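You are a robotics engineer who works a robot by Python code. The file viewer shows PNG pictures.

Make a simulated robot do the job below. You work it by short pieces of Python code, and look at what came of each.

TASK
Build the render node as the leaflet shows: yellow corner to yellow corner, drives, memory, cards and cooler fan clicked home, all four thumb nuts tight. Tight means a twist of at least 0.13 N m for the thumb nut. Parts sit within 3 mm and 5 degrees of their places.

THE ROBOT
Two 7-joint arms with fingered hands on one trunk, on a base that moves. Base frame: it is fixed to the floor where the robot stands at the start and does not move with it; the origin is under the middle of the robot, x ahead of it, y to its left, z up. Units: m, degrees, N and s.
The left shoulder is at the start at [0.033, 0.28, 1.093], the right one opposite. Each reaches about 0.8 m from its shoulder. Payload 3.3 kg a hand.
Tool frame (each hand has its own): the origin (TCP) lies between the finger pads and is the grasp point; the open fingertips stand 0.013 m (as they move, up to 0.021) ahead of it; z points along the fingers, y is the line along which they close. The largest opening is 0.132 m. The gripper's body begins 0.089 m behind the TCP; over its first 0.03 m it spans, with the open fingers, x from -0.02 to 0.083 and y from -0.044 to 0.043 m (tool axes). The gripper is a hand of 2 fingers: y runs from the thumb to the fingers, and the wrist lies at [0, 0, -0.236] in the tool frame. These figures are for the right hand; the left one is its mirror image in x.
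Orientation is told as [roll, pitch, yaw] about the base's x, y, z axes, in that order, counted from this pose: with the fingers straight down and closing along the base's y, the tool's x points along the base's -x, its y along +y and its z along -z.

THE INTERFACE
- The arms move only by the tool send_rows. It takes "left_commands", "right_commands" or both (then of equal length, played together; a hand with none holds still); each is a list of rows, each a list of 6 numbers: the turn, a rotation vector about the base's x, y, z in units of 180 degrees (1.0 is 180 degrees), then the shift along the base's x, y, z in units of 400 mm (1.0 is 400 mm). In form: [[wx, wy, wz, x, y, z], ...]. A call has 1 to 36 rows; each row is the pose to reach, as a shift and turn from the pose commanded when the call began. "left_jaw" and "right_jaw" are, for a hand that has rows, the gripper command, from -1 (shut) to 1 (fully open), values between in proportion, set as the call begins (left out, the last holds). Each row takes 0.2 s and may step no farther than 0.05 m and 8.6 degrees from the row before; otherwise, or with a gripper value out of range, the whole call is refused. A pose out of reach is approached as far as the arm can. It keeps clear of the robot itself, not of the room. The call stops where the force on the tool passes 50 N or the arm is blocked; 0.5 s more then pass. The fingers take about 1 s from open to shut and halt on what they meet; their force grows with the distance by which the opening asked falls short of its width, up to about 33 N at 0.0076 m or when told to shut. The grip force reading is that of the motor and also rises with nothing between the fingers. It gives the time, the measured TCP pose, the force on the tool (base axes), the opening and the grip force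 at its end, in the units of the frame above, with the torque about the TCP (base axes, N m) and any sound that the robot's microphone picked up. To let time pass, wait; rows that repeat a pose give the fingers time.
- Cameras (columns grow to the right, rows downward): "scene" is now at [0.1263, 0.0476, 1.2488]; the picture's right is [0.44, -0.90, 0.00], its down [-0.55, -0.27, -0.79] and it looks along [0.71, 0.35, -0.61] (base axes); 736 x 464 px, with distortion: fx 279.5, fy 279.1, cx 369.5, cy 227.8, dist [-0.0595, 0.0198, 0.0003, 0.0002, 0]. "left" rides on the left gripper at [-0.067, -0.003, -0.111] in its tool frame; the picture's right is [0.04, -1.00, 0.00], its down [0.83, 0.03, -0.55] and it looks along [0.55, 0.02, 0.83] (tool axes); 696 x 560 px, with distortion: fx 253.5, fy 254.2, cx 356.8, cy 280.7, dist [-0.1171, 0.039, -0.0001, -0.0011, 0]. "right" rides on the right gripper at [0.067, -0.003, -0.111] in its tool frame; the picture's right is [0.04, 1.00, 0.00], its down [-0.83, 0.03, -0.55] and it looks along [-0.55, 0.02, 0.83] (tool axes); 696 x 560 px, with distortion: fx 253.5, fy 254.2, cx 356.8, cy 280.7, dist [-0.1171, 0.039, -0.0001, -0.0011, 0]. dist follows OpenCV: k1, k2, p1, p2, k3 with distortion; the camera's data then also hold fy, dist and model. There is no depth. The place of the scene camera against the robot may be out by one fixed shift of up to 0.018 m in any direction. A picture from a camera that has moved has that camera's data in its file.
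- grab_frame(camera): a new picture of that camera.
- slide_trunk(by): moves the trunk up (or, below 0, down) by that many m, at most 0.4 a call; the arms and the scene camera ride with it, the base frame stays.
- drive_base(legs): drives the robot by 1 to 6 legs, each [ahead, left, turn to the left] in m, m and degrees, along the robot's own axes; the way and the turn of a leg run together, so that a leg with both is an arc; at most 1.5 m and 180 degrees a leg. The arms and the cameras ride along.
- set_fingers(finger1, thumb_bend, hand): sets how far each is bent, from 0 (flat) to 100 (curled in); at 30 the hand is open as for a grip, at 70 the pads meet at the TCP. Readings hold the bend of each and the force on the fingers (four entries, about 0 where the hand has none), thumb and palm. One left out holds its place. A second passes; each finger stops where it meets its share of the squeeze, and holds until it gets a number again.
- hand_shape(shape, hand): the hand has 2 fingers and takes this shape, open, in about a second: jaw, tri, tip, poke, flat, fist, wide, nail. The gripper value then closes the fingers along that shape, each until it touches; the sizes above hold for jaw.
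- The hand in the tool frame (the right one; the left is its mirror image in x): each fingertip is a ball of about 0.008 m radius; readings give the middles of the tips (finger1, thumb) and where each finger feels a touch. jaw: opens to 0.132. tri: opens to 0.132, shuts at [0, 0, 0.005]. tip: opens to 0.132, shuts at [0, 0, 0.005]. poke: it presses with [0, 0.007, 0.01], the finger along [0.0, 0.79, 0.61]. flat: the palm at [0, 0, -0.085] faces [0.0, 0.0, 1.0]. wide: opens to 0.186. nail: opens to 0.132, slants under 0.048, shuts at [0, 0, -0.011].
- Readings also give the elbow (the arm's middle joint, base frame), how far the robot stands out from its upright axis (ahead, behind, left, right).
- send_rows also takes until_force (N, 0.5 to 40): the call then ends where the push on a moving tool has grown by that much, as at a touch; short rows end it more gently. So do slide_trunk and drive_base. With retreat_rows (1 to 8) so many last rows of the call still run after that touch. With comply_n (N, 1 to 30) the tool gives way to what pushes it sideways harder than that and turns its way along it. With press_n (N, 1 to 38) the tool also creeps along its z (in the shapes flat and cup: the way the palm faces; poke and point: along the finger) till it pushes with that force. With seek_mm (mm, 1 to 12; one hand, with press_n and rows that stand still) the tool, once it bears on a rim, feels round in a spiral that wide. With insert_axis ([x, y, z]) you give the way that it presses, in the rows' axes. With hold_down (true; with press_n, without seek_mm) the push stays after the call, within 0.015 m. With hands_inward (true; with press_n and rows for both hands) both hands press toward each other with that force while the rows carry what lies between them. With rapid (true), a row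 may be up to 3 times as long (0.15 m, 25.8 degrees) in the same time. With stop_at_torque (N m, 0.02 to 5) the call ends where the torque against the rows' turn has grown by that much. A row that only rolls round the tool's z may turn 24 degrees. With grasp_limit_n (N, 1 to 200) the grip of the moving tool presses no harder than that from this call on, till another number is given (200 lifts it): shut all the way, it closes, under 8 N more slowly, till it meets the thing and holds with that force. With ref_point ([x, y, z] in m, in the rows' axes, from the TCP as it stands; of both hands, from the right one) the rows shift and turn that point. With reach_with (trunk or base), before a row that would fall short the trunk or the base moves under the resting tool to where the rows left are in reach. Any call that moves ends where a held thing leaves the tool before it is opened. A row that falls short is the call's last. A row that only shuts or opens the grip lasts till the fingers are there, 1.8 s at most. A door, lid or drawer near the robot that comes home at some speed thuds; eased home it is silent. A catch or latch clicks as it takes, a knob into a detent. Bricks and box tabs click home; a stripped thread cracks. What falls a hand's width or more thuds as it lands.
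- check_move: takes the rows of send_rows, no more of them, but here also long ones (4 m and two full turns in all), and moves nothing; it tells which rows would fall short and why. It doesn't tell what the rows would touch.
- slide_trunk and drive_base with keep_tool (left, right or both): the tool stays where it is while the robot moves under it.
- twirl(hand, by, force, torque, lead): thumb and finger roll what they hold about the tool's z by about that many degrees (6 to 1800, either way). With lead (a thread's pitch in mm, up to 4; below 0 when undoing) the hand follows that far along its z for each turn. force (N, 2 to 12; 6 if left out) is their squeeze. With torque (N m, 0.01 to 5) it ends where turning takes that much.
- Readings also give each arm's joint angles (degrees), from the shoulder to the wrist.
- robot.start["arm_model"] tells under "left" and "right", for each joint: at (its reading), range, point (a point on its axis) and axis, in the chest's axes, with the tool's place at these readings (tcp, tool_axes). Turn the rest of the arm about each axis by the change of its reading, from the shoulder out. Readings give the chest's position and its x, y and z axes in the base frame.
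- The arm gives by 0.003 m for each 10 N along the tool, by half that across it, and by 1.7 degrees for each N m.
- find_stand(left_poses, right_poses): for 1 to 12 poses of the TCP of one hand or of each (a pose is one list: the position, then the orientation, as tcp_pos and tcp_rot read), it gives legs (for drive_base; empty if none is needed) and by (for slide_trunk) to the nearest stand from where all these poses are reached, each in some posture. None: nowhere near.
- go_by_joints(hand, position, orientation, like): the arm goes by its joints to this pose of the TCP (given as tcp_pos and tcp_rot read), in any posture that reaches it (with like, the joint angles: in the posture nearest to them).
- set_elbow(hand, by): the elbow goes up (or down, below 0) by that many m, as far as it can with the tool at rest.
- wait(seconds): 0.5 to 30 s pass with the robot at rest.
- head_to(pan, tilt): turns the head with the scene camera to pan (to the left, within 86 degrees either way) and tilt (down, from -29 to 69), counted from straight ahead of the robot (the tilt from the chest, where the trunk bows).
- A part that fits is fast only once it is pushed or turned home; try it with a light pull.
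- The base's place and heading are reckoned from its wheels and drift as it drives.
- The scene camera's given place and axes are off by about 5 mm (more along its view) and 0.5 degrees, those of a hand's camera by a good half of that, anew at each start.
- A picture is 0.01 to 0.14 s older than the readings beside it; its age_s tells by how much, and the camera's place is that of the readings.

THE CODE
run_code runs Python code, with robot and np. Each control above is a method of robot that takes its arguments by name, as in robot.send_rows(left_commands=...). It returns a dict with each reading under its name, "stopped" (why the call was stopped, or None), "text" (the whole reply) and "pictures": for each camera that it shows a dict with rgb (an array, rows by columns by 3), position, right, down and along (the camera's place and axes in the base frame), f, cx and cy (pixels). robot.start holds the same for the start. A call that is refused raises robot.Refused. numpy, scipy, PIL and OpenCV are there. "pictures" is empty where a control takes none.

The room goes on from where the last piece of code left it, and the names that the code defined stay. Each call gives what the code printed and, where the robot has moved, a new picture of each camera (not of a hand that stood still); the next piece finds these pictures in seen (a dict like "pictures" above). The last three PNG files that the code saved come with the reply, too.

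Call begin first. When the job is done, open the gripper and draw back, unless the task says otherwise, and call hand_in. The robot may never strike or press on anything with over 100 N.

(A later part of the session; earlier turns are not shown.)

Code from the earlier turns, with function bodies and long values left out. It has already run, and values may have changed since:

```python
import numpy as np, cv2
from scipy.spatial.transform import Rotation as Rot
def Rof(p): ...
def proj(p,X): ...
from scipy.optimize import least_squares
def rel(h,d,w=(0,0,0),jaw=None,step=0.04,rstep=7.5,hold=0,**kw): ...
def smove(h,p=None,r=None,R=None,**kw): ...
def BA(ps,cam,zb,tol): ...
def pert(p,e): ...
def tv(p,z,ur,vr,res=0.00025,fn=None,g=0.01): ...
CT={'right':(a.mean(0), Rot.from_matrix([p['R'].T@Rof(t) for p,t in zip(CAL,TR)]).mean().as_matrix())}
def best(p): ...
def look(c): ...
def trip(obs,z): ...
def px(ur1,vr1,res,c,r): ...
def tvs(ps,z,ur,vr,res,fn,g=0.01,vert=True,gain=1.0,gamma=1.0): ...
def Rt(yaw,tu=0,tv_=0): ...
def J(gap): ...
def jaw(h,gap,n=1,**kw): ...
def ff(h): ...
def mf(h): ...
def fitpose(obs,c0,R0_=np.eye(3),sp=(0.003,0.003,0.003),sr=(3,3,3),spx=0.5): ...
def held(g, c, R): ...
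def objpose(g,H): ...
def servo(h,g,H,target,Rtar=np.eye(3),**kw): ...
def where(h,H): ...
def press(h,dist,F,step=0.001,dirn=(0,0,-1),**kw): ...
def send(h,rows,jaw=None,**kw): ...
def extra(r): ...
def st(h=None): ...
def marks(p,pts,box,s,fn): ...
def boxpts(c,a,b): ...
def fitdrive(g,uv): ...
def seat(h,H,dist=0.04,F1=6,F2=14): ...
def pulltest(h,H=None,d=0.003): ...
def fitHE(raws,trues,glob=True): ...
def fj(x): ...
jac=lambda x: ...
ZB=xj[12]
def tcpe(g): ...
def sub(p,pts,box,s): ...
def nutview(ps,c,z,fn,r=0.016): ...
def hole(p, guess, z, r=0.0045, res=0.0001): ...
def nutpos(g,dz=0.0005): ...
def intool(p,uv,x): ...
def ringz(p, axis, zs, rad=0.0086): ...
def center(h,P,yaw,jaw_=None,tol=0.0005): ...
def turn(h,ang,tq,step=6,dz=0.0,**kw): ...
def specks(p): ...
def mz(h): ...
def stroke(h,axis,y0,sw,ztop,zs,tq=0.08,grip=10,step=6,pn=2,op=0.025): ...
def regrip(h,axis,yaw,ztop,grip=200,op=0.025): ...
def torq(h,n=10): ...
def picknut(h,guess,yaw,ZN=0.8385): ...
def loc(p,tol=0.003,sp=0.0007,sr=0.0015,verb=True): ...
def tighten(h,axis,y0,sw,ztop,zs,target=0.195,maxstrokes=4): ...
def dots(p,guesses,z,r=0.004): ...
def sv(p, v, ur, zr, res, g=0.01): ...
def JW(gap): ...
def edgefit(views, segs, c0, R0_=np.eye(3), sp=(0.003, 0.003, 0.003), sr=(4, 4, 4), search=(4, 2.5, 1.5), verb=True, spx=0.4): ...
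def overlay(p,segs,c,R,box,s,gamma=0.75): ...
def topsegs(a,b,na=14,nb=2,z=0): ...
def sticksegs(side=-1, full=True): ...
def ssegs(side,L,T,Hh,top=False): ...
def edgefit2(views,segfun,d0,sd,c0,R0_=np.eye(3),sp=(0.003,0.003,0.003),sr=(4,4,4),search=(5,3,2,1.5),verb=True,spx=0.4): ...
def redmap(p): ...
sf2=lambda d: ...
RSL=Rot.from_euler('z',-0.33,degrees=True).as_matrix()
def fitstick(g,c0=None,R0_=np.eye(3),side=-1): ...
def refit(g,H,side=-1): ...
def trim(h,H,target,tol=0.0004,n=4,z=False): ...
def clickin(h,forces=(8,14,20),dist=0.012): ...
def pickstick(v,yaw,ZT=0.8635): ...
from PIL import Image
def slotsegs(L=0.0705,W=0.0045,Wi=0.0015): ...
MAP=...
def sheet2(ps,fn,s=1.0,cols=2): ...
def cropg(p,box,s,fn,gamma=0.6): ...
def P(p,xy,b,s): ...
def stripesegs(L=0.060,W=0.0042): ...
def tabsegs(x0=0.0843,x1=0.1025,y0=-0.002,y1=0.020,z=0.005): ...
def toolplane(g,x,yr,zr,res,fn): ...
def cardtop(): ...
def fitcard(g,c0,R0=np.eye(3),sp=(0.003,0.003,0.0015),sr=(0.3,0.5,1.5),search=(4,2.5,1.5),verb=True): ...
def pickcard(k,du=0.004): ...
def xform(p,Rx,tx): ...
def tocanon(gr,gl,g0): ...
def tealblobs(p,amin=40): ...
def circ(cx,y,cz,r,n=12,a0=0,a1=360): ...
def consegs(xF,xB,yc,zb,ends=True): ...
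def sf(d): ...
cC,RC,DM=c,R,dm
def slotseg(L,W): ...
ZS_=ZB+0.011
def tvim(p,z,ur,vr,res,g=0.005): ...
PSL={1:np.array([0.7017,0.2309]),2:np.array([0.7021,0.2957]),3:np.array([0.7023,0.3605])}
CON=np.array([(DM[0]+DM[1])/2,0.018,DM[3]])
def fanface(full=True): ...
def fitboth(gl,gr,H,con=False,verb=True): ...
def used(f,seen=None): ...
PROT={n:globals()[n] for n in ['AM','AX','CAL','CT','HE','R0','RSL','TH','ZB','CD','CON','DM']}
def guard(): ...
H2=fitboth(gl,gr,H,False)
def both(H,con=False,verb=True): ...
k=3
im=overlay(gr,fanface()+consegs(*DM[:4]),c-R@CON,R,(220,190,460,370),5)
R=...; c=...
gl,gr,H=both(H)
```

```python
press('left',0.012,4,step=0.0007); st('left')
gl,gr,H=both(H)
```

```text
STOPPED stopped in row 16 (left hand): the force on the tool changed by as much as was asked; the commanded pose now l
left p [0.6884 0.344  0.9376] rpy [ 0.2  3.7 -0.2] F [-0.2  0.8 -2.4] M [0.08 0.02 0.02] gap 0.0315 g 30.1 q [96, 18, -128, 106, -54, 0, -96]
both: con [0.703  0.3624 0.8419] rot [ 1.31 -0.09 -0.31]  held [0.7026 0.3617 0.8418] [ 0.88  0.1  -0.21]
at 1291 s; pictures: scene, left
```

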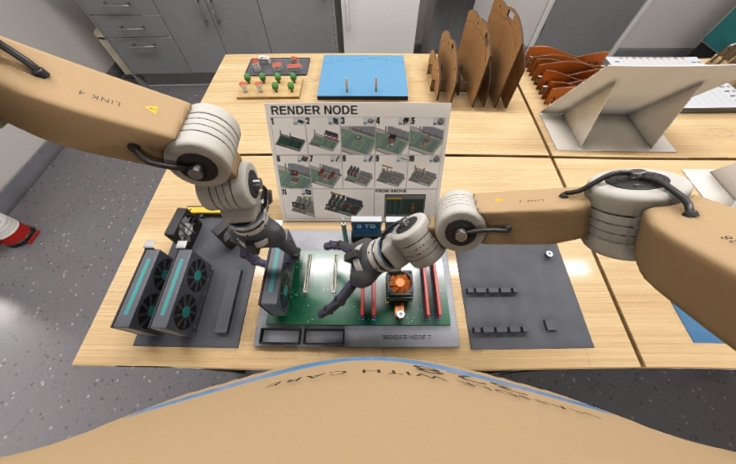

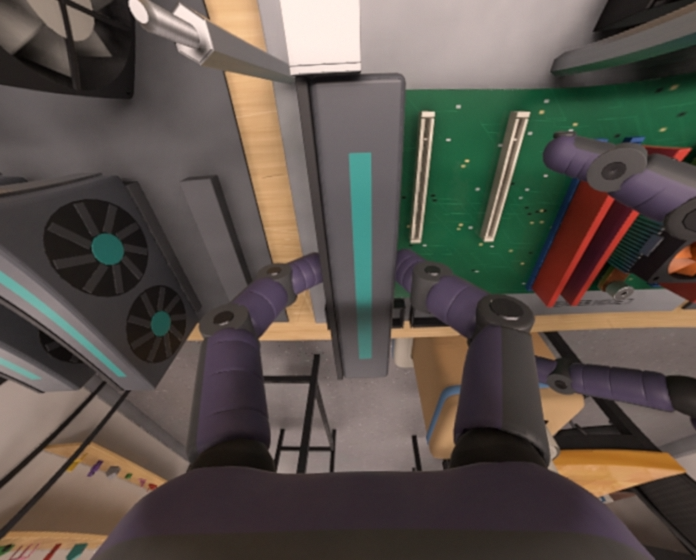

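```python
ok=clickin('left',forces=(8,12,16,20)); print('click',ok); st('left')
gl,gr,H=both(H)
if ok:
    rel('left',(0,0,0.002),step=0.001,hold=1); print(mf('left'))
    rel('left',(0,0,0.004),step=0.001,hold=2); print('pull',mf('left')); gl,gr,H=both(H)
    rel('left',(0,0,-0.004),step=0.002)
```

```text
STOPPED stopped in row 7 (left hand): the force on the tool changed by as much as was asked; the commanded pose now li
  > heard: snap
click True
left p [0.6877 0.3462 0.9378] rpy [ 0.1  3.7 -0.2] F [-0.8  3.  -0.8] M [-0.04 -0.01 -0.06] gap 0.0318 g 29.9 q [96, 18, -128, 106, -54, 0, -96]
both: con [0.7026 0.3625 0.8422] rot [ 0.54 -0.11 -0.32]  held [0.7026 0.3635 0.8421] [ 1.2  -0.02 -0.31]
[-0.0069  0.0758 -3.95  ]
pull [  0.4081   2.065  -13.3   ]
both: con [0.7026 0.3625 0.8422] rot [ 0.56 -0.11 -0.31]  held [0.7026 0.3625 0.8431] [ 0.56 -0.17 -0.31]
at 1296 s; pictures: scene
```

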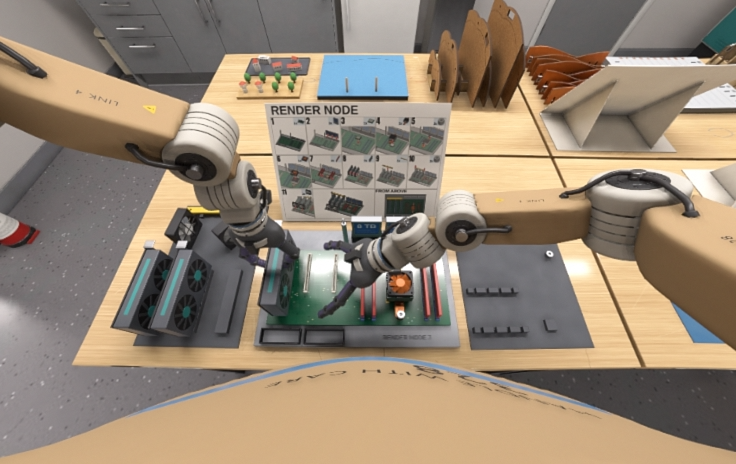

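```python
send('left',[[0]*6]*4,jaw=J(0.05)); st('left')
gl=loc(look('left')); gr=loc(look('right'))
c,R=objpose(gl,H); c=c-R@CON
cs1,Rs1,_=edgefit2([gl,gr],lambda d:[cardtop(),fanface()],(0,),(1,),c,RSL,sp=(0.002,)*3,sr=(1.5,1.5,1.5),search=(3,2,1.5),verb=False); print('free fit con',cs1+Rs1@CON,np.degrees(Rot.from_matrix(Rs1).as_rotvec()).round(2))
SV=[gl,gr]
rel('left',(0,0,0.05),step=0.01,hold=2); SV.append(loc(look('left')))
smove('left',(0.68,0.40,1.02),R=Rt(0),step=0.02,hold=2); SV.append(loc(look('left')))
def sf2(d):
    yf,zh,x0=d; xh=DM[4]
    return [cardtop(),circ(x0+xh,yf,zh,DM[8])+circ(x0-xh,yf,zh,DM[8])+circ(x0+xh,yf,zh,DM[9],20)+circ(x0-xh,yf,zh,DM[9],20),cardtop(),cardtop()]
c,R,d=edgefit2(SV,sf2,(DM[6],DM[7],DM[5]),(0.003,)*3,cs1,RSL,sp=(0.003,)*3,sr=(0.01,0.01,0.2),search=(3,2,1.5),verb=False)
print(c,np.degrees(Rot.from_matrix(R).as_rotvec()).round(2),d,'con in card frame',R.T@(np.r_[PSL[3],0.8422]-c))
for t in (SV[0],SV[2],SV[3]): fitcard(t,c,RSL,sr=(0.01,0.01,0.5))
```

```text
left p [0.6873 0.3445 0.9385] rpy [-0.   3.7 -0.2] F [ 0.  -0.6  0.7] M [ 0.01 -0.01  0.  ] gap 0.05 g 0.0 q [97, 18, -128, 106, -54, 0, -96]
loc n=23/24 rms=0.11 [-1.7  -0.52  0.04] [ 0.    0.02 -0.11]
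loc n=17/17 rms=0.10 [0.2 1.4 0.2] [0.14 0.23 0.04]
free fit con [0.7026 0.3626 0.8422] [ 0.62 -0.13 -0.32]
loc n=24/26 rms=0.07 [-1.1   0.07  0.44] [-0.04 -0.01 -0.11]
loc n=24/24 rms=0.08 [-0.5  -0.65  1.19] [ 0.03  0.06 -0.15]
[0.6821 0.3436 0.9455] [-0.    0.   -0.35] [-0.015  -0.0457 -0.0002] con in card frame [ 0.0201  0.017  -0.1033]
fit c [0.6822 0.3436 0.9457] rot [-0.    0.   -0.36] dims [0.] res [{0: -0.2, 1: 0.2, 2: 0.5, 3: 0.3, 4: 1.4, 5: -0.7, 6: -0.2}]
fit c [0.682  0.3436 0.9449] rot [-0.    0.   -0.32] dims [0.] res [{0: -0.0, 1: 0.0, 2: -0.2, 3: 0.4, 4: 0.8, 5: -0.4, 6: -0.3, 7: 0.3}]
fit c [0.6825 0.3428 0.9431] rot [ 0.    0.   -0.32] dims [0.] res [{0: -0.0, 1: -0.1, 2: 0.2, 4: 0.6, 5: -0.3, 6: -0.2, 7: 0.1}]
at 1300 s; pictures: scene, left
```

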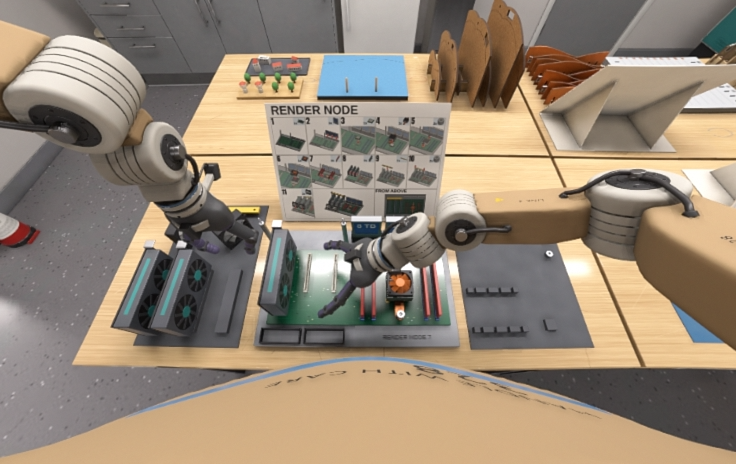

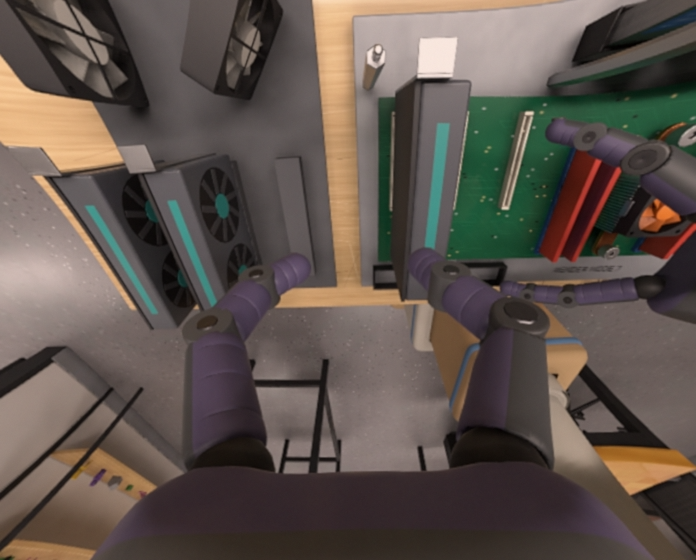

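```python
DM=np.array(DM); DM[2]=0.017; DM[3]=-0.1033; DM[5]=-0.0002; DM[6]=-0.015; DM[7]=-0.0457; CON=np.array([0.020,0.017,-0.1033]); PROT['DM']=DM; PROT['CON']=CON
smove('right',(0.665,0.175,0.935),R=Rt(90,45),step=0.02)
smove('left',(0.64,0.557,1.00),R=Rt(-0.3),jaw=J(0.054),step=0.025)
smove('left',(0.64,0.557,0.985),R=Rt(-0.3),step=0.025,hold=3)
g,c,R,e=pickcard(2,du=0.0)
Image.fromarray(overlay(g,cardtop(),c,R,(220,0,500,420),2)).save('a.png')
```

```text
fit c [0.64   0.5546 0.931 ] rot [-0.03  0.28 -0.24] dims [0.] res [{0: -0.0, 1: -0.0, 2: 0.1, 3: -0.0, 4: 0.1, 5: -0.0, 6: -0.2, 7: 0.1}]
fit c [0.6393 0.5552 0.9311] rot [-0.05  0.49 -0.29] dims [0.] res [{0: -0.2, 1: 0.1, 2: 0.5, 3: -0.0, 4: 0.1, 5: -0.0, 6: -0.4, 7: 0.1}]
fit c [0.6402 0.5543 0.9308] rot [-0.12  0.32 -0.24] dims [0.] res [{0: -0.2, 1: 0.2, 2: 0.7, 3: -0.1, 4: 0.6, 5: -0.2, 6: -0.3}]
err [-0.8 -0.4  1.3] -0.10385639851799844
left p [0.6423 0.5577 0.9235] rpy [-0.1  0.1 -0.2] F [ 0.4 -0.6  0.5] M [-0.01  0.01 -0.01] gap 0.0535 g 0.0 q [92, 65, -124, 115, -60, -12, -134]
at 1309 s; pictures: scene, right, left, a.png
```

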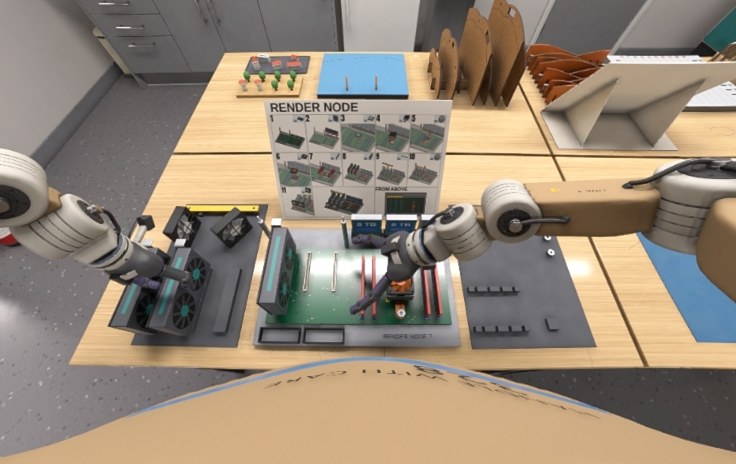

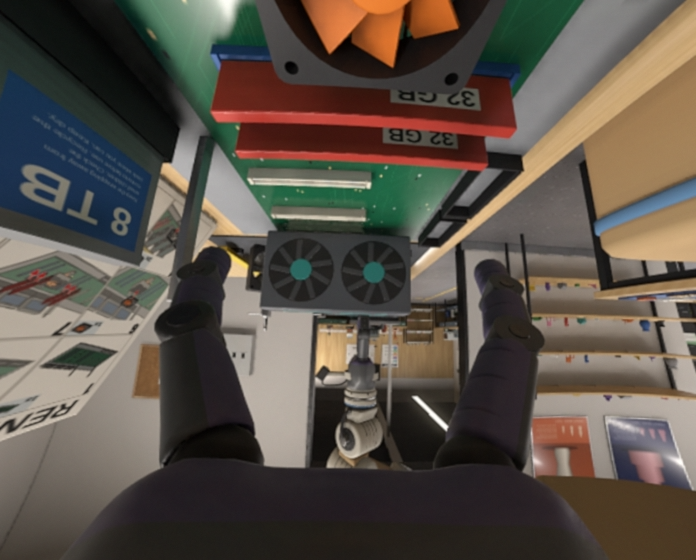

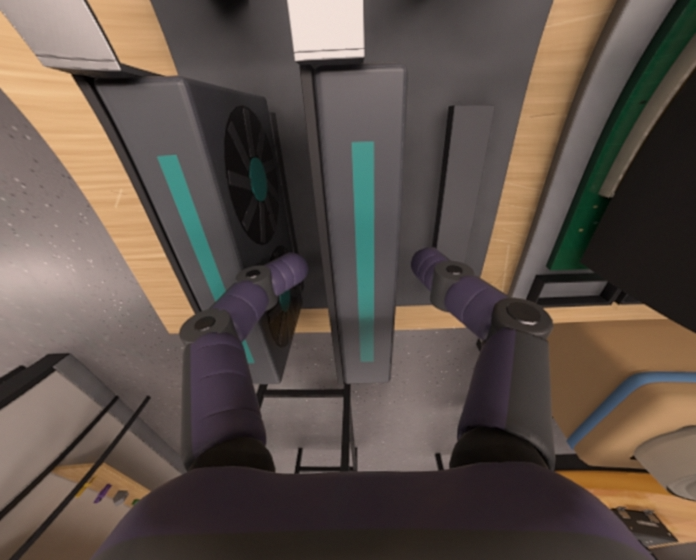

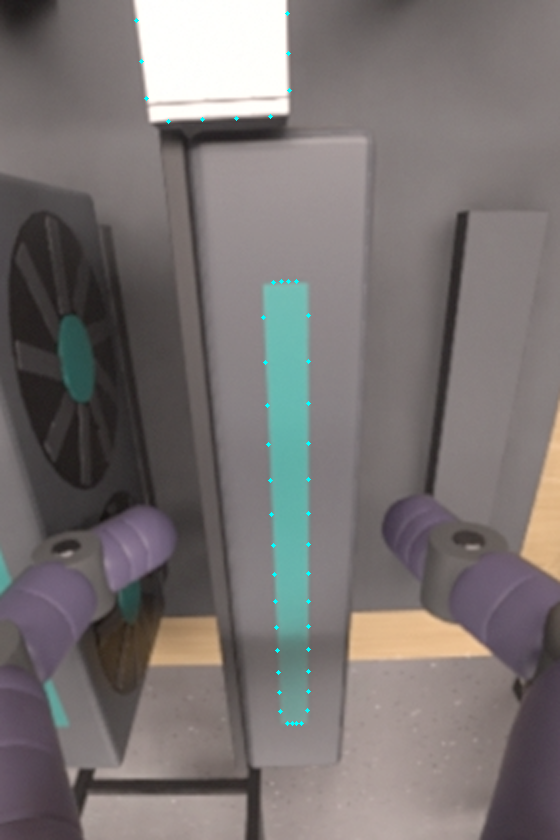

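```python
rel('left',(-0.0005,-0.001,0.001),hold=2)
g=look('left'); c,R=fitcard(g,c,R); print('err',((c+R@[0,0.0025,-0.007]-tcpe(g))*1000).round(1)); Hs=held(g,c,RSL)
send('left',[[0]*6]*4,jaw=J(0.042))
send('left',[[0]*6]*5,jaw=J(0.024),grasp_limit_n=30); st('left')
g=look('left'); c,R=objpose(g,Hs); c1,R1=fitcard(g,c,R,sr=(0.01,1,1)); print('shift in hand',((c1-c)*1000).round(1))
rel('left',(0,0,0.012),step=0.002,hold=1); print(mf('left'))
rel('left',(0,0,0.13),step=0.015); st('left')
smove('left',(0.645,0.28,1.07),R=Rt(-0.3),step=0.02,hold=2); st('left')
gl=loc(look('left')); gr=loc(look('right'))
c,R=objpose(gl,Hs); H=held(gl,c+R@CON,R); H=fitboth(gl,gr,H,True)
c,R=objpose(gl,H)
Image.fromarray(overlay(gr,fanface()+consegs(*DM[:4]),c-R@CON,R,(220,300,500,480),4)).save('a.png')
```

```text
fit c [0.6401 0.5543 0.9315] rot [-0.18  0.17 -0.26] dims [0.] res [{0: -0.3, 1: 0.2, 2: 0.7, 3: 0.0, 4: 0.4, 5: -0.1, 6: -0.3}]
err [ 0.2  0.8 -0.2]
left p [0.6408 0.5561 0.9242] rpy [-0.1  0.1 -0.2] F [ 0.1 -0.1 -0.1] M [0.   0.   0.01] gap 0.0303 g 26.3 q [92, 65, -124, 115, -60, -13, -134]
fit c [0.6408 0.5553 0.9323] rot [-0.01  0.12 -0.32] dims [0.] res [{0: -0.2, 1: 0.1, 2: 0.7, 3: -0.0, 4: 0.7, 5: -0.2, 6: -0.2}]
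shift in hand [0.1 0.1 0.9]
[ 0.3576 -0.0321  0.23  ]
left p [0.6421 0.5575 1.066 ] rpy [-0.1  0.1 -0.2] F [-0.1 -0.7 -4.4] M [-0.01  0.03  0.  ] gap 0.0303 g 26.4 q [122, 70, -122, 128, -82, 7, -124]
left p [0.6448 0.2797 1.0695] rpy [-0.1  0.2 -0.2] F [ 0.2 -0.1 -4.7] M [-0.03 -0.01 -0.01] gap 0.0303 g 26.7 q [111, 13, -107, 125, -69, 10, -69]
loc n=18/18 rms=0.09 [ 0.   -0.89 -0.72] [ 0.03 -0.01 -0.06]
loc n=8/8 rms=0.10 [-0.34  1.14  0.24] [0.01 0.16 0.05]
both: con [0.6621 0.2914 0.9736] rot [-1.19  0.55 -0.39]  held [0.6628 0.2933 0.9732] [ 0.01  0.11 -0.42]
at 1321 s; pictures: scene, left, a.png
```

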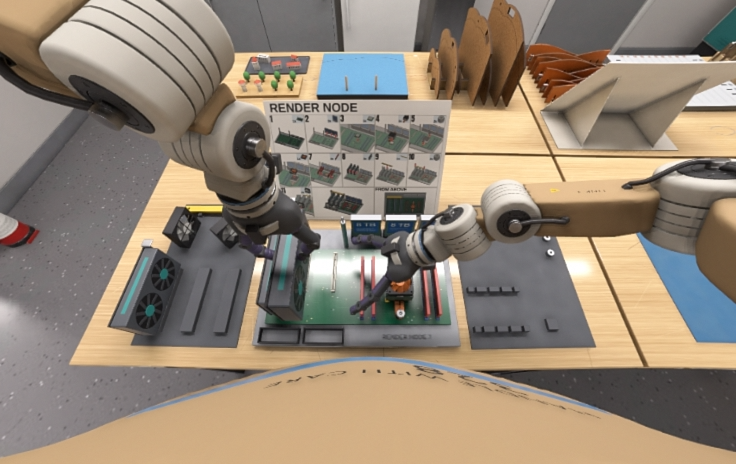

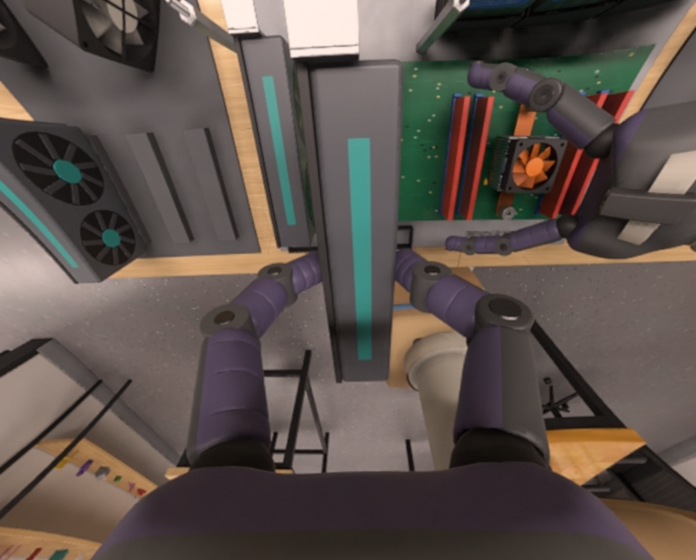

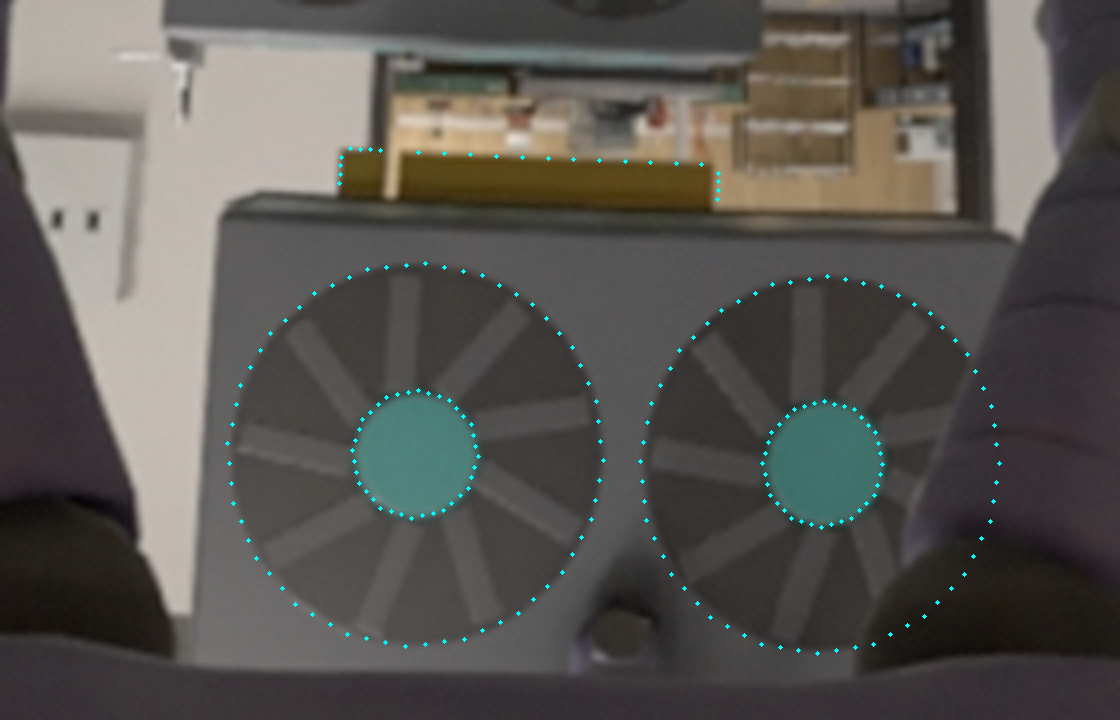

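```python
k=2
servo('left',gl,H,np.r_[PSL[k]+[-0.012,0],0.93],RSL,step=0.012,hold=1)
gl=loc(look('left'),verb=False)
servo('left',gl,H,np.r_[PSL[k]+[-0.008,0],0.885],RSL,step=0.008,hold=2,until_force=3)
gl,gr,H=both(H)
servo('left',gl,H,np.r_[PSL[k],0.868],RSL,step=0.005,hold=2,until_force=3)
gl,gr,H=both(H)
servo('left',gl,H,np.r_[PSL[k],0.857],RSL,step=0.004,hold=2,until_force=3)
gl,gr,H=both(H); st('left')
c,R=objpose(gl,H)
Image.fromarray(overlay(gr,fanface()+consegs(*DM[:4]),c-R@CON,R,(220,180,480,370),4)).save('a.png')
```

```text
obj at [0.6621 0.2914 0.9736] rot err [ 1.19 -0.55  0.06] move [ 27.1   2.3 -44.1]
obj at [0.6896 0.2966 0.9307] rot err [-0.28  0.03  0.45] move [  4.6  -0.6 -45.7]
both: con [0.693  0.2965 0.8848] rot [ 0.66  0.57 -0.16]  held [0.6939 0.2957 0.8853] [ 0.22  0.05 -0.24]
obj at [0.693  0.2965 0.8848] rot err [-0.67 -0.57 -0.17] move [  8.1   0.4 -16.8]
both: con [0.7028 0.2956 0.8677] rot [-0.14 -0.26 -0.13]  held [0.7025 0.2953 0.8676] [-0.29 -0.12 -0.13]
obj at [0.7028 0.2956 0.8677] rot err [ 0.15  0.25 -0.2 ] move [ -0.3  -0.  -10.7]
both: con [0.7034 0.2939 0.8562] rot [-1.29 -0.27 -0.45]  held [0.7026 0.2961 0.8569] [-0.07  0.05 -0.46]
left p [0.6841 0.2822 0.9524] rpy [ 0.5 -0.7 -0.4] F [ 0.5 -1.2 -2.9] M [-0.   -0.01  0.02] gap 0.0303 g 26.1 q [95, 9, -120, 107, -61, -4, -85]
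at 1327 s; pictures: scene, left, a.png
```

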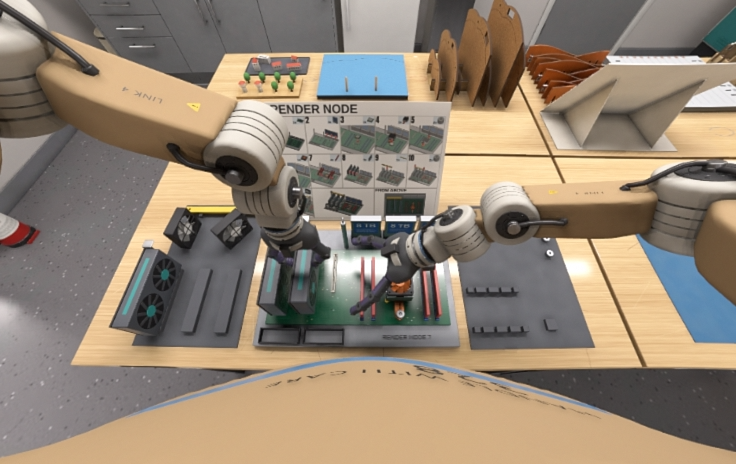

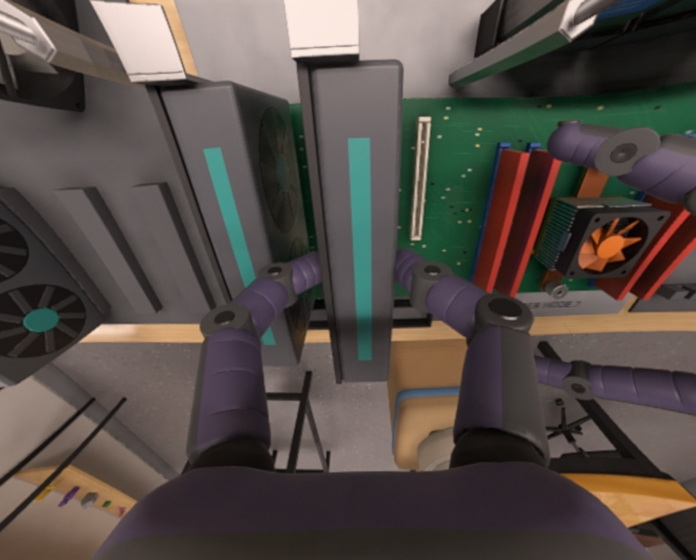

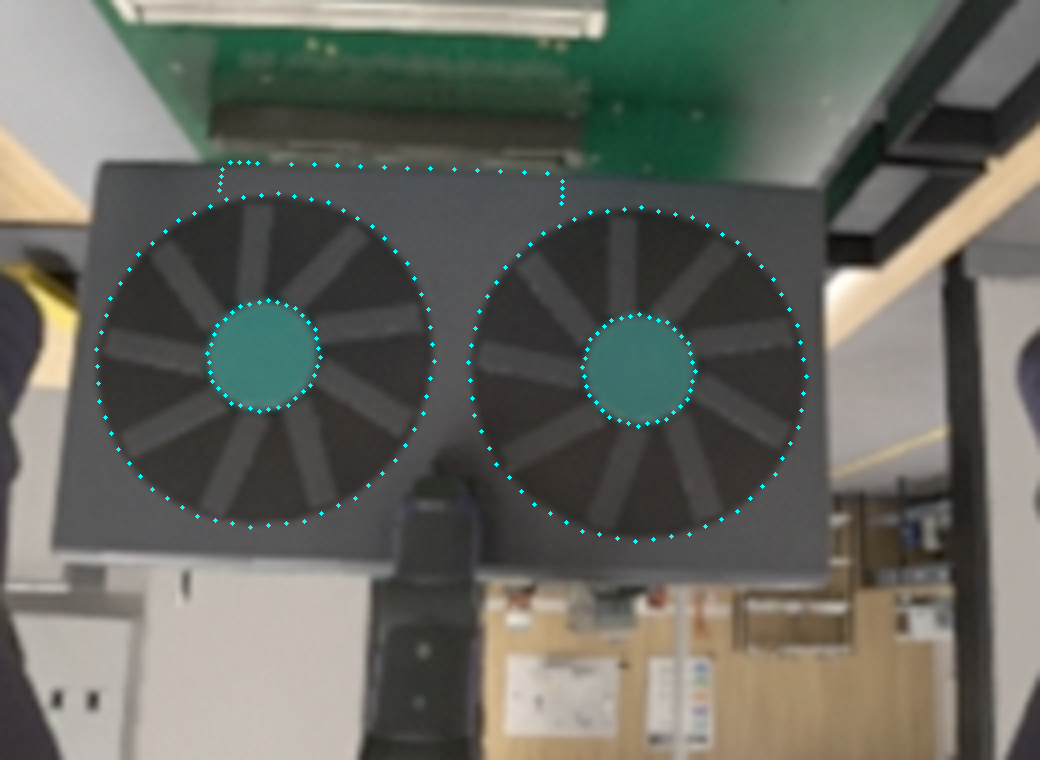

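```python
def avgpic(cam,n=4):
    ps=[look(cam) for i in range(n)]; q=dict(ps[-1]); q['rgb']=np.mean([p['rgb'].astype('f4') for p in ps],0).round().astype('u1'); return q
for i in range(3):
    gr=loc(look('right')); gl=loc(look('left'),verb=False); print(gr['position']); fitboth(gl,gr,H)
gra=avgpic('right'); gr=loc(gra); gl=loc(avgpic('left',2)); print(gr['position']); fitboth(gl,gr,H)
uv=specks(gra); print(len(uv))
Image.fromarray(sub(gr,np.c_[MAP,np.full(len(MAP),ZB)],(170,100,520,260),4)).save('a.png'); print(mf('left'))
```

```text
loc: few specks
[0.6653 0.0475 0.9646]
both: con [0.7034 0.2938 0.8562] rot [-1.32 -0.3  -0.46]  held [0.7034 0.2939 0.8562] [-1.28 -0.28 -0.45]
loc: few specks
[0.6653 0.0475 0.9646]
both: con [0.7034 0.2938 0.8561] rot [-1.35 -0.26 -0.46]  held [0.7034 0.2939 0.8562] [-1.3  -0.27 -0.46]
loc: few specks
[0.6653 0.0475 0.9646]
both: con [0.7034 0.2939 0.8562] rot [-1.32 -0.27 -0.46]  held [0.7034 0.2939 0.8562] [-1.3  -0.27 -0.46]
loc: few specks
loc n=18/18 rms=0.10 [-1.83 -0.93 -0.02] [-0.07 -0.01 -0.08]
[0.6653 0.0475 0.9646]
both: con [0.7034 0.2939 0.8562] rot [-1.28 -0.27 -0.47]  held [0.7034 0.2939 0.8562] [-1.29 -0.27 -0.46]
3
[ 0.0231 -0.1232 -4.28  ]
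at 1327 s; pictures: a.png
```

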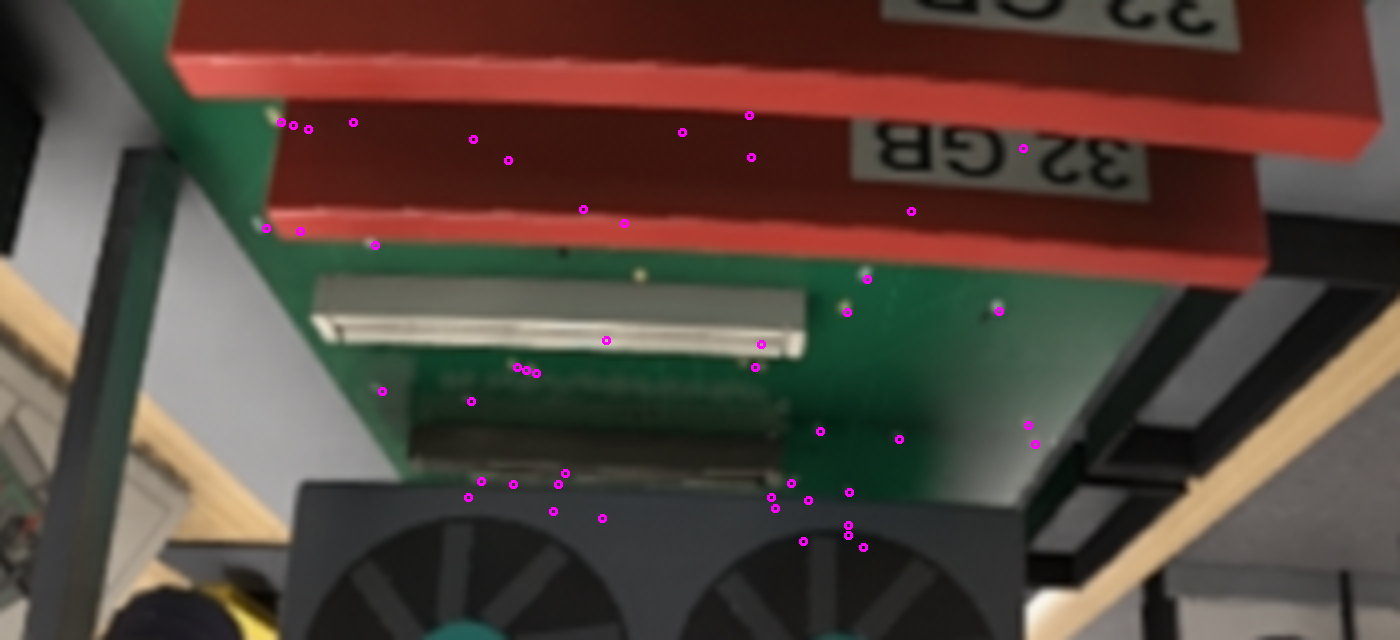

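```python
def loc2(p,rad=3.0,thr=14,verb=True,sp=0.001,sr=0.002):
    im=p['rgb']; med=cv2.medianBlur(im,9).astype('f4'); d=cv2.GaussianBlur(im[...,0].astype('f4')-med[...,0],(0,0),0.8)
    green=(med[...,1]>med[...,0]*1.15)&(med[...,1]>med[...,2]*1.05)&(med[...,1]>14)
    mx=(d==cv2.dilate(d,np.ones((5,5),'u1')))&(d>thr)&green
    uv=[]
    for y,x in zip(*np.nonzero(mx)):
        if 4<x<im.shape[1]-5 and 4<y<im.shape[0]-5:
            w=np.clip(d[y-3:y+4,x-3:x+4]-0.4*d[y,x],0,None)
            if w[0].sum()+w[-1].sum()+w[:,0].sum()+w[:,-1].sum()>0.15*w.sum(): continue
            yy,xx=np.mgrid[-3:4,-3:4]; uv.append((x+(w*xx).sum()/w.sum(),y+(w*yy).sum()/w.sum()))
    uv=np.array(uv); X=np.c_[MAP,np.full(len(MAP),ZB)]; e=np.zeros(6)
    for t in (rad,1.5,0.9):
        D=np.linalg.norm(uv[:,None]-proj(pert(p,e),X)[None],axis=2); j=D.argmin(1); ok=D.min(1)<t
        o=least_squares(lambda e:np.r_[(proj(pert(p,e),X[j[ok]])-uv[ok]).ravel(),e[:3]/sp*0.15,e[3:]/sr*0.15],e,x_scale=0.001,loss='cauchy',f_scale=0.3); e=o.x
    if verb: print('loc2 n=%d/%d rms=%.2f'%(ok.sum(),len(uv),np.sqrt((o.fun[:-6]**2).mean())),(e[:3]*1000).round(2),np.degrees(e[3:]).round(2))
    q=pert(p,e); t,Rc=CT[p['cam']]; q['Rv']=Rof(q)@Rc.T; q['tcpv']=q['position']-q['Rv']@t; q['e']=e
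    return q
gr=loc2(gra); print(gr['position']); H=fitboth(gl,gr,H)
Image.fromarray(sub(gr,np.c_[MAP,np.full(len(MAP),ZB)],(170,100,520,260),4)).save('a.png')
def both(H,con=False,verb=True):
    gl=loc(look('left'),verb=False); gr=loc2(avgpic('right',2),verb=verb); return gl,gr,fitboth(gl,gr,H,con,verb)
gl,gr,H=both(H)
```

```text
loc2 n=8/17 rms=0.21 [0.05 0.92 0.28] [0.01 0.25 0.09]
[0.6654 0.0485 0.9648]
both: con [0.7027 0.2956 0.8567] rot [-0.37  0.05 -0.44]  held [0.7034 0.2939 0.8562] [-1.29 -0.27 -0.46]
loc2 n=8/17 rms=0.20 [0.03 0.94 0.28] [-0.    0.24  0.09]
both: con [0.7027 0.2956 0.8567] rot [-0.37  0.05 -0.45]  held [0.7026 0.2956 0.8567] [-0.38  0.05 -0.44]
at 1327 s; pictures: a.png
```

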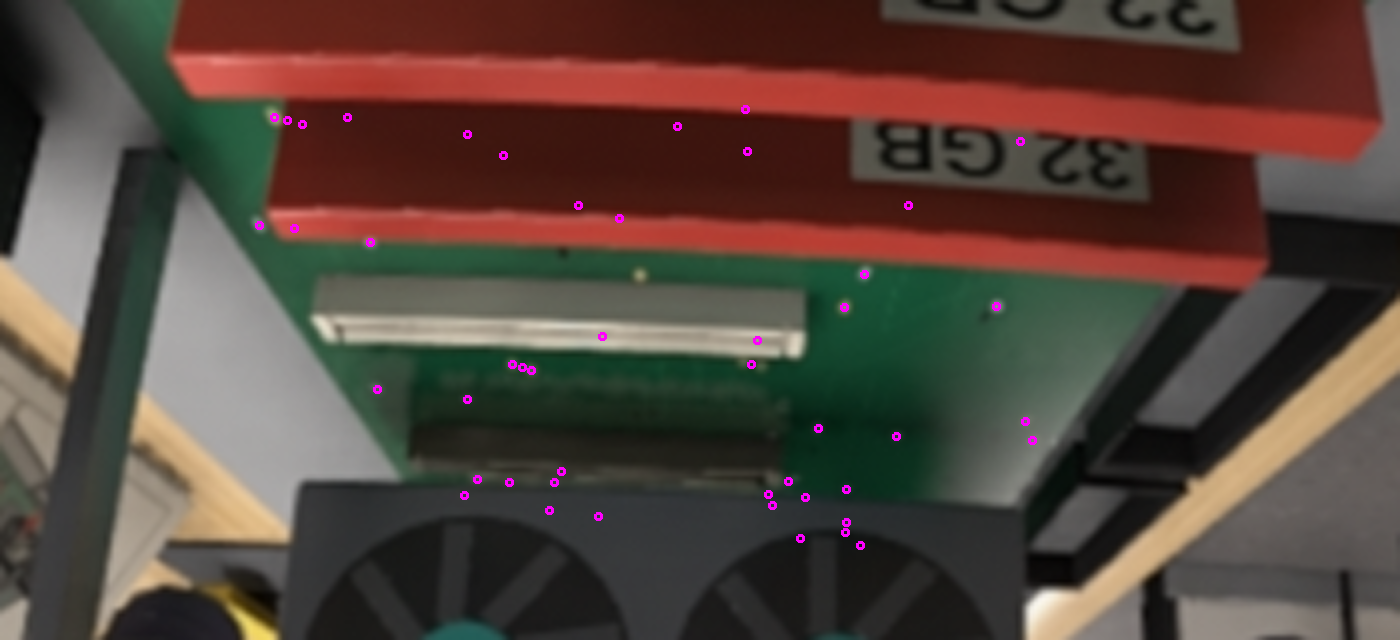

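```python
def lowercard(k,H):
    for i in range(4):
        gl,gr,H=both(H,verb=False); c,R=objpose(gl,H); e=np.r_[PSL[k]+[0.0001,0]-c[:2],0]; print('con',c,np.degrees(Rot.from_matrix(R).as_rotvec()).round(2))
        if np.abs(e).max()<0.0004: break
        rel('left',e*0.7,hold=1)
    press('left',0.02,3.5,step=0.0007); st('left')
    gl,gr,H=both(H); return gl,gr,H
gl,gr,H=lowercard(2,H)
```

```text
con [0.7027 0.2957 0.8568] [-0.34  0.04 -0.44]
con [0.7023 0.2954 0.8567] [-0.33 -0.06 -0.4 ]
STOPPED stopped in row 26 (left hand): the force on the tool changed by as much as was asked; the commanded pose now l
left p [0.6835 0.2792 0.9376] rpy [ 0.5 -0.8 -0.4] F [-0.2  0.3 -2.7] M [0.01 0.04 0.01] gap 0.0304 g 27.4 q [93, 8, -121, 105, -60, -6, -86]
loc2 n=6/12 rms=0.17 [-0.36  0.83  0.29] [0.03 0.15 0.01]
both: con [0.7021 0.2951 0.8417] rot [ 0.02  0.25 -0.45]  held [0.7027 0.2946 0.8416] [-0.35 -0.08 -0.42]
at 1334 s; pictures: scene, left
```

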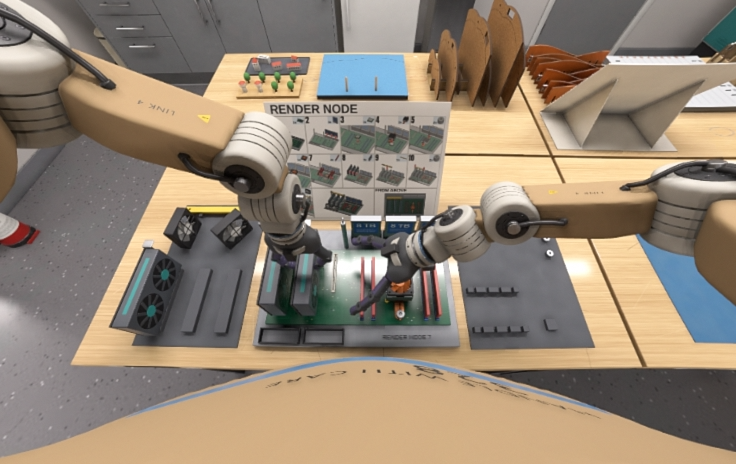

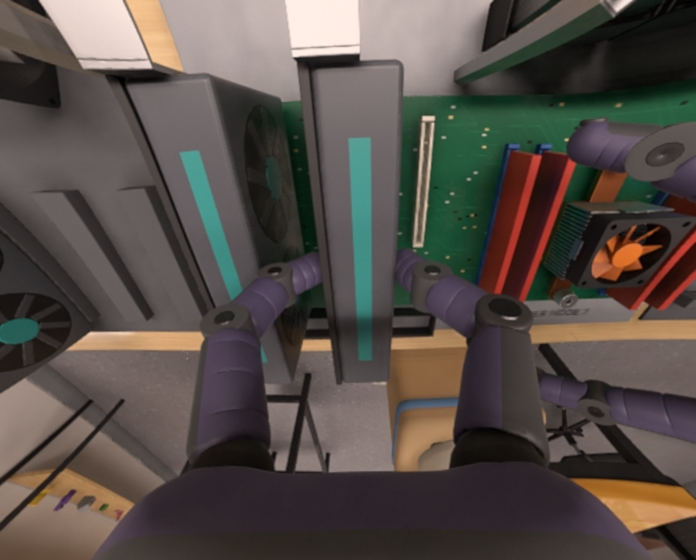

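```python
def clickcard(H):
    ok=clickin('left',forces=(8,12,16,20)); print('click',ok); st('left')
    if ok:
        rel('left',(0,0,0.002),step=0.001,hold=1); print(mf('left'))
        rel('left',(0,0,0.004),step=0.001,hold=2); print('pull',mf('left')); gl,gr,H=both(H)
        rel('left',(0,0,-0.004),step=0.002)
    return ok
if clickcard(H):
    send('left',[[0]*6]*4,jaw=J(0.039)); st('left')
    rel('left',(0,0,0.02),step=0.004,until_force=4); rel('left',(0,0,0.05),step=0.015); st('left')
```

```text
STOPPED stopped in row 7 (left hand): the force on the tool changed by as much as was asked; the commanded pose now li
  > heard: snap
click True
left p [0.6832 0.2798 0.9379] rpy [ 0.4 -0.7 -0.4] F [-0.8  0.1 -2.3] M [-0.07  0.    0.  ] gap 0.0304 g 28.5 q [93, 9, -121, 105, -60, -6, -86]
[ 0.0231 -0.1232 -4.28  ]
  > heard: pop
pull [-0.4807  0.009  -6.64  ]
loc2 n=5/11 rms=0.20 [-0.39  0.63  0.15] [ 0.11  0.14 -0.01]
both: con [0.702  0.2951 0.8481] rot [-0.04  0.05 -0.36]  held [0.7019 0.2952 0.8479] [-0.05  0.13 -0.44]
left p [0.6829 0.2796 0.9399] rpy [ 0.7 -0.9 -0.5] F [ 1.2 -1.9 -0.6] M [-0.01 -0.02 -0.01] gap 0.0389 g 0.1 q [93, 8, -121, 105, -61, -6, -86]
left p [0.6847 0.2812 1.0107] rpy [ 0.7 -0.9 -0.4] F [-1.1 -0.4 -0.1] M [-0.02  0.01  0.  ] gap 0.0386 g 0.0 q [102, 11, -114, 112, -66, 2, -81]
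at 1342 s; pictures: scene, left
```

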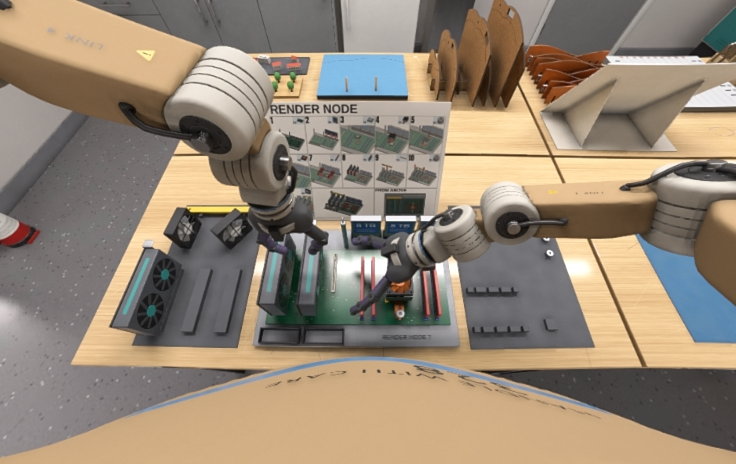

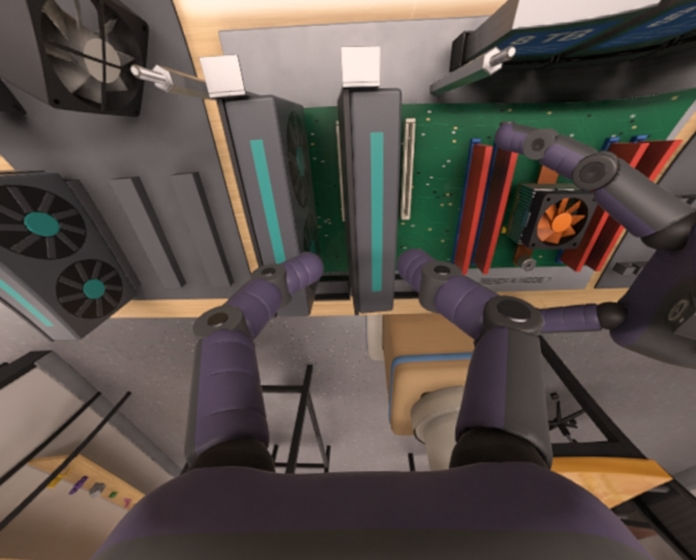

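```python
def seatedc(k): return np.r_[PSL[k],0.8422]-RSL@CON
gl=loc(look('left')); gr=loc2(avgpic('right',2))
H=held(gl,np.r_[PSL[2],0.8422],RSL); H=fitboth(gl,gr,H); c,R=objpose(gl,H); c=c-R@CON
tgt=c+R@[0.012,0.0022,-0.007]
yw=np.degrees(Rot.from_matrix(Rt(-0.33)@gl['Rv'].T).as_rotvec()); print(yw)
rel('left',tgt+[0,0,0.025]-gl['tcpv'],yw,step=0.01,hold=2,jaw=J(0.042))
gl=loc(look('left')); print('err',((tgt-gl['tcpv'])*1000).round(1))
rel('left',tgt-gl['tcpv'],step=0.003,hold=2,until_force=3); gl=loc(look('left')); print('err',((tgt-gl['tcpv'])*1000).round(1)); st('left')
```

```text
loc n=20/20 rms=0.07 [-1.24 -0.82 -0.21] [-0.06  0.07 -0.06]
loc2 n=6/14 rms=0.12 [-0.51  0.76  0.28] [ 0.05  0.14 -0.02]
both: con [0.7017 0.286  0.8371] rot [-5.28  0.66 -0.23]  held [0.7021 0.2957 0.8422] [ 0.    0.   -0.33]
[-0.5742  0.8834  0.0905]
loc n=19/19 rms=0.08 [-0.48 -0.15  0.42] [-0.04  0.   -0.06]
err [  0.7   0.  -24.5]
STOPPED stopped in row 6 (left hand): the force on the tool changed by as much as was asked; the commanded pose now li
loc n=17/17 rms=0.09 [ 0.07 -1.01 -0.62] [ 0.02  0.03 -0.04]
err [  0.3   0.4 -16.9]
left p [0.6936 0.2798 0.9522] rpy [-0.  -0.1 -0.4] F [-0.3 -0.5  2. ] M [-0.09  0.01 -0.03] gap 0.0411 g 0.1 q [94, 10, -119, 103, -62, -3, -89]
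at 1346 s; pictures: scene, left
```

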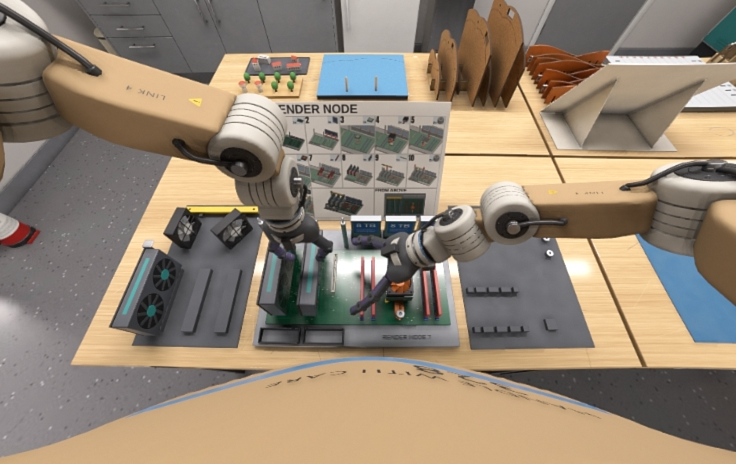

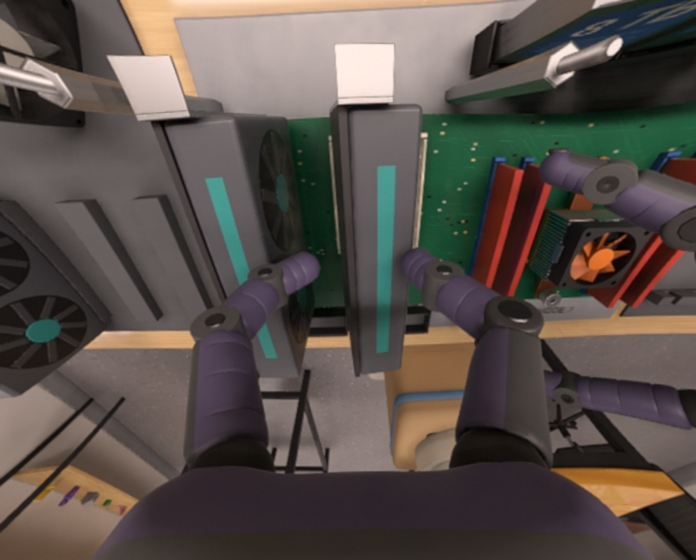

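```python
rel('left',(0,0,0.012),step=0.003,hold=2)
gl=loc(look('left')); gr=loc2(avgpic('right',2))
best_=None
for roll in (5,7,9):
    Rg=Rot.from_rotvec(np.radians([roll,0,0])).as_matrix()@RSL; cg=np.r_[PSL[2],0.843]-Rg@CON
    c,R,_=edgefit2([gl,gr],lambda d:[cardtop(),fanface()],(0,),(1,),cg,Rg,sp=(0.003,)*3,sr=(2,2,1.5),search=(6,4,3,2,1.5),verb=False)
    print(roll,'top',c,'con',c+R@CON,np.degrees(Rot.from_matrix(R).as_rotvec()).round(2))
    if roll==7: cL,RL=c,R
Image.fromarray(overlay(gl,cardtop(),cL,RL,(220,0,500,420),2)).save('a.png')
Image.fromarray(overlay(gr,fanface(),cL,RL,(200,170,480,370),4)).save('b.png')
```

```text
loc n=21/21 rms=0.09 [-1.03 -1.34 -0.17] [-0.09  0.   -0.08]
loc2 n=6/14 rms=0.13 [-0.38  0.75  0.2 ] [0.07 0.16 0.02]
5 top [0.6818 0.2677 0.9425] con [0.7019 0.2953 0.8415] [ 6.01  0.07 -0.34]
7 top [0.6818 0.2677 0.9425] con [0.7019 0.2953 0.8415] [ 6.03  0.06 -0.34]
9 top [0.6815 0.2598 0.9443] con [0.7015 0.2953 0.8458] [10.52  0.04 -0.25]
at 1347 s; pictures: scene, left, a.png, b.png
```

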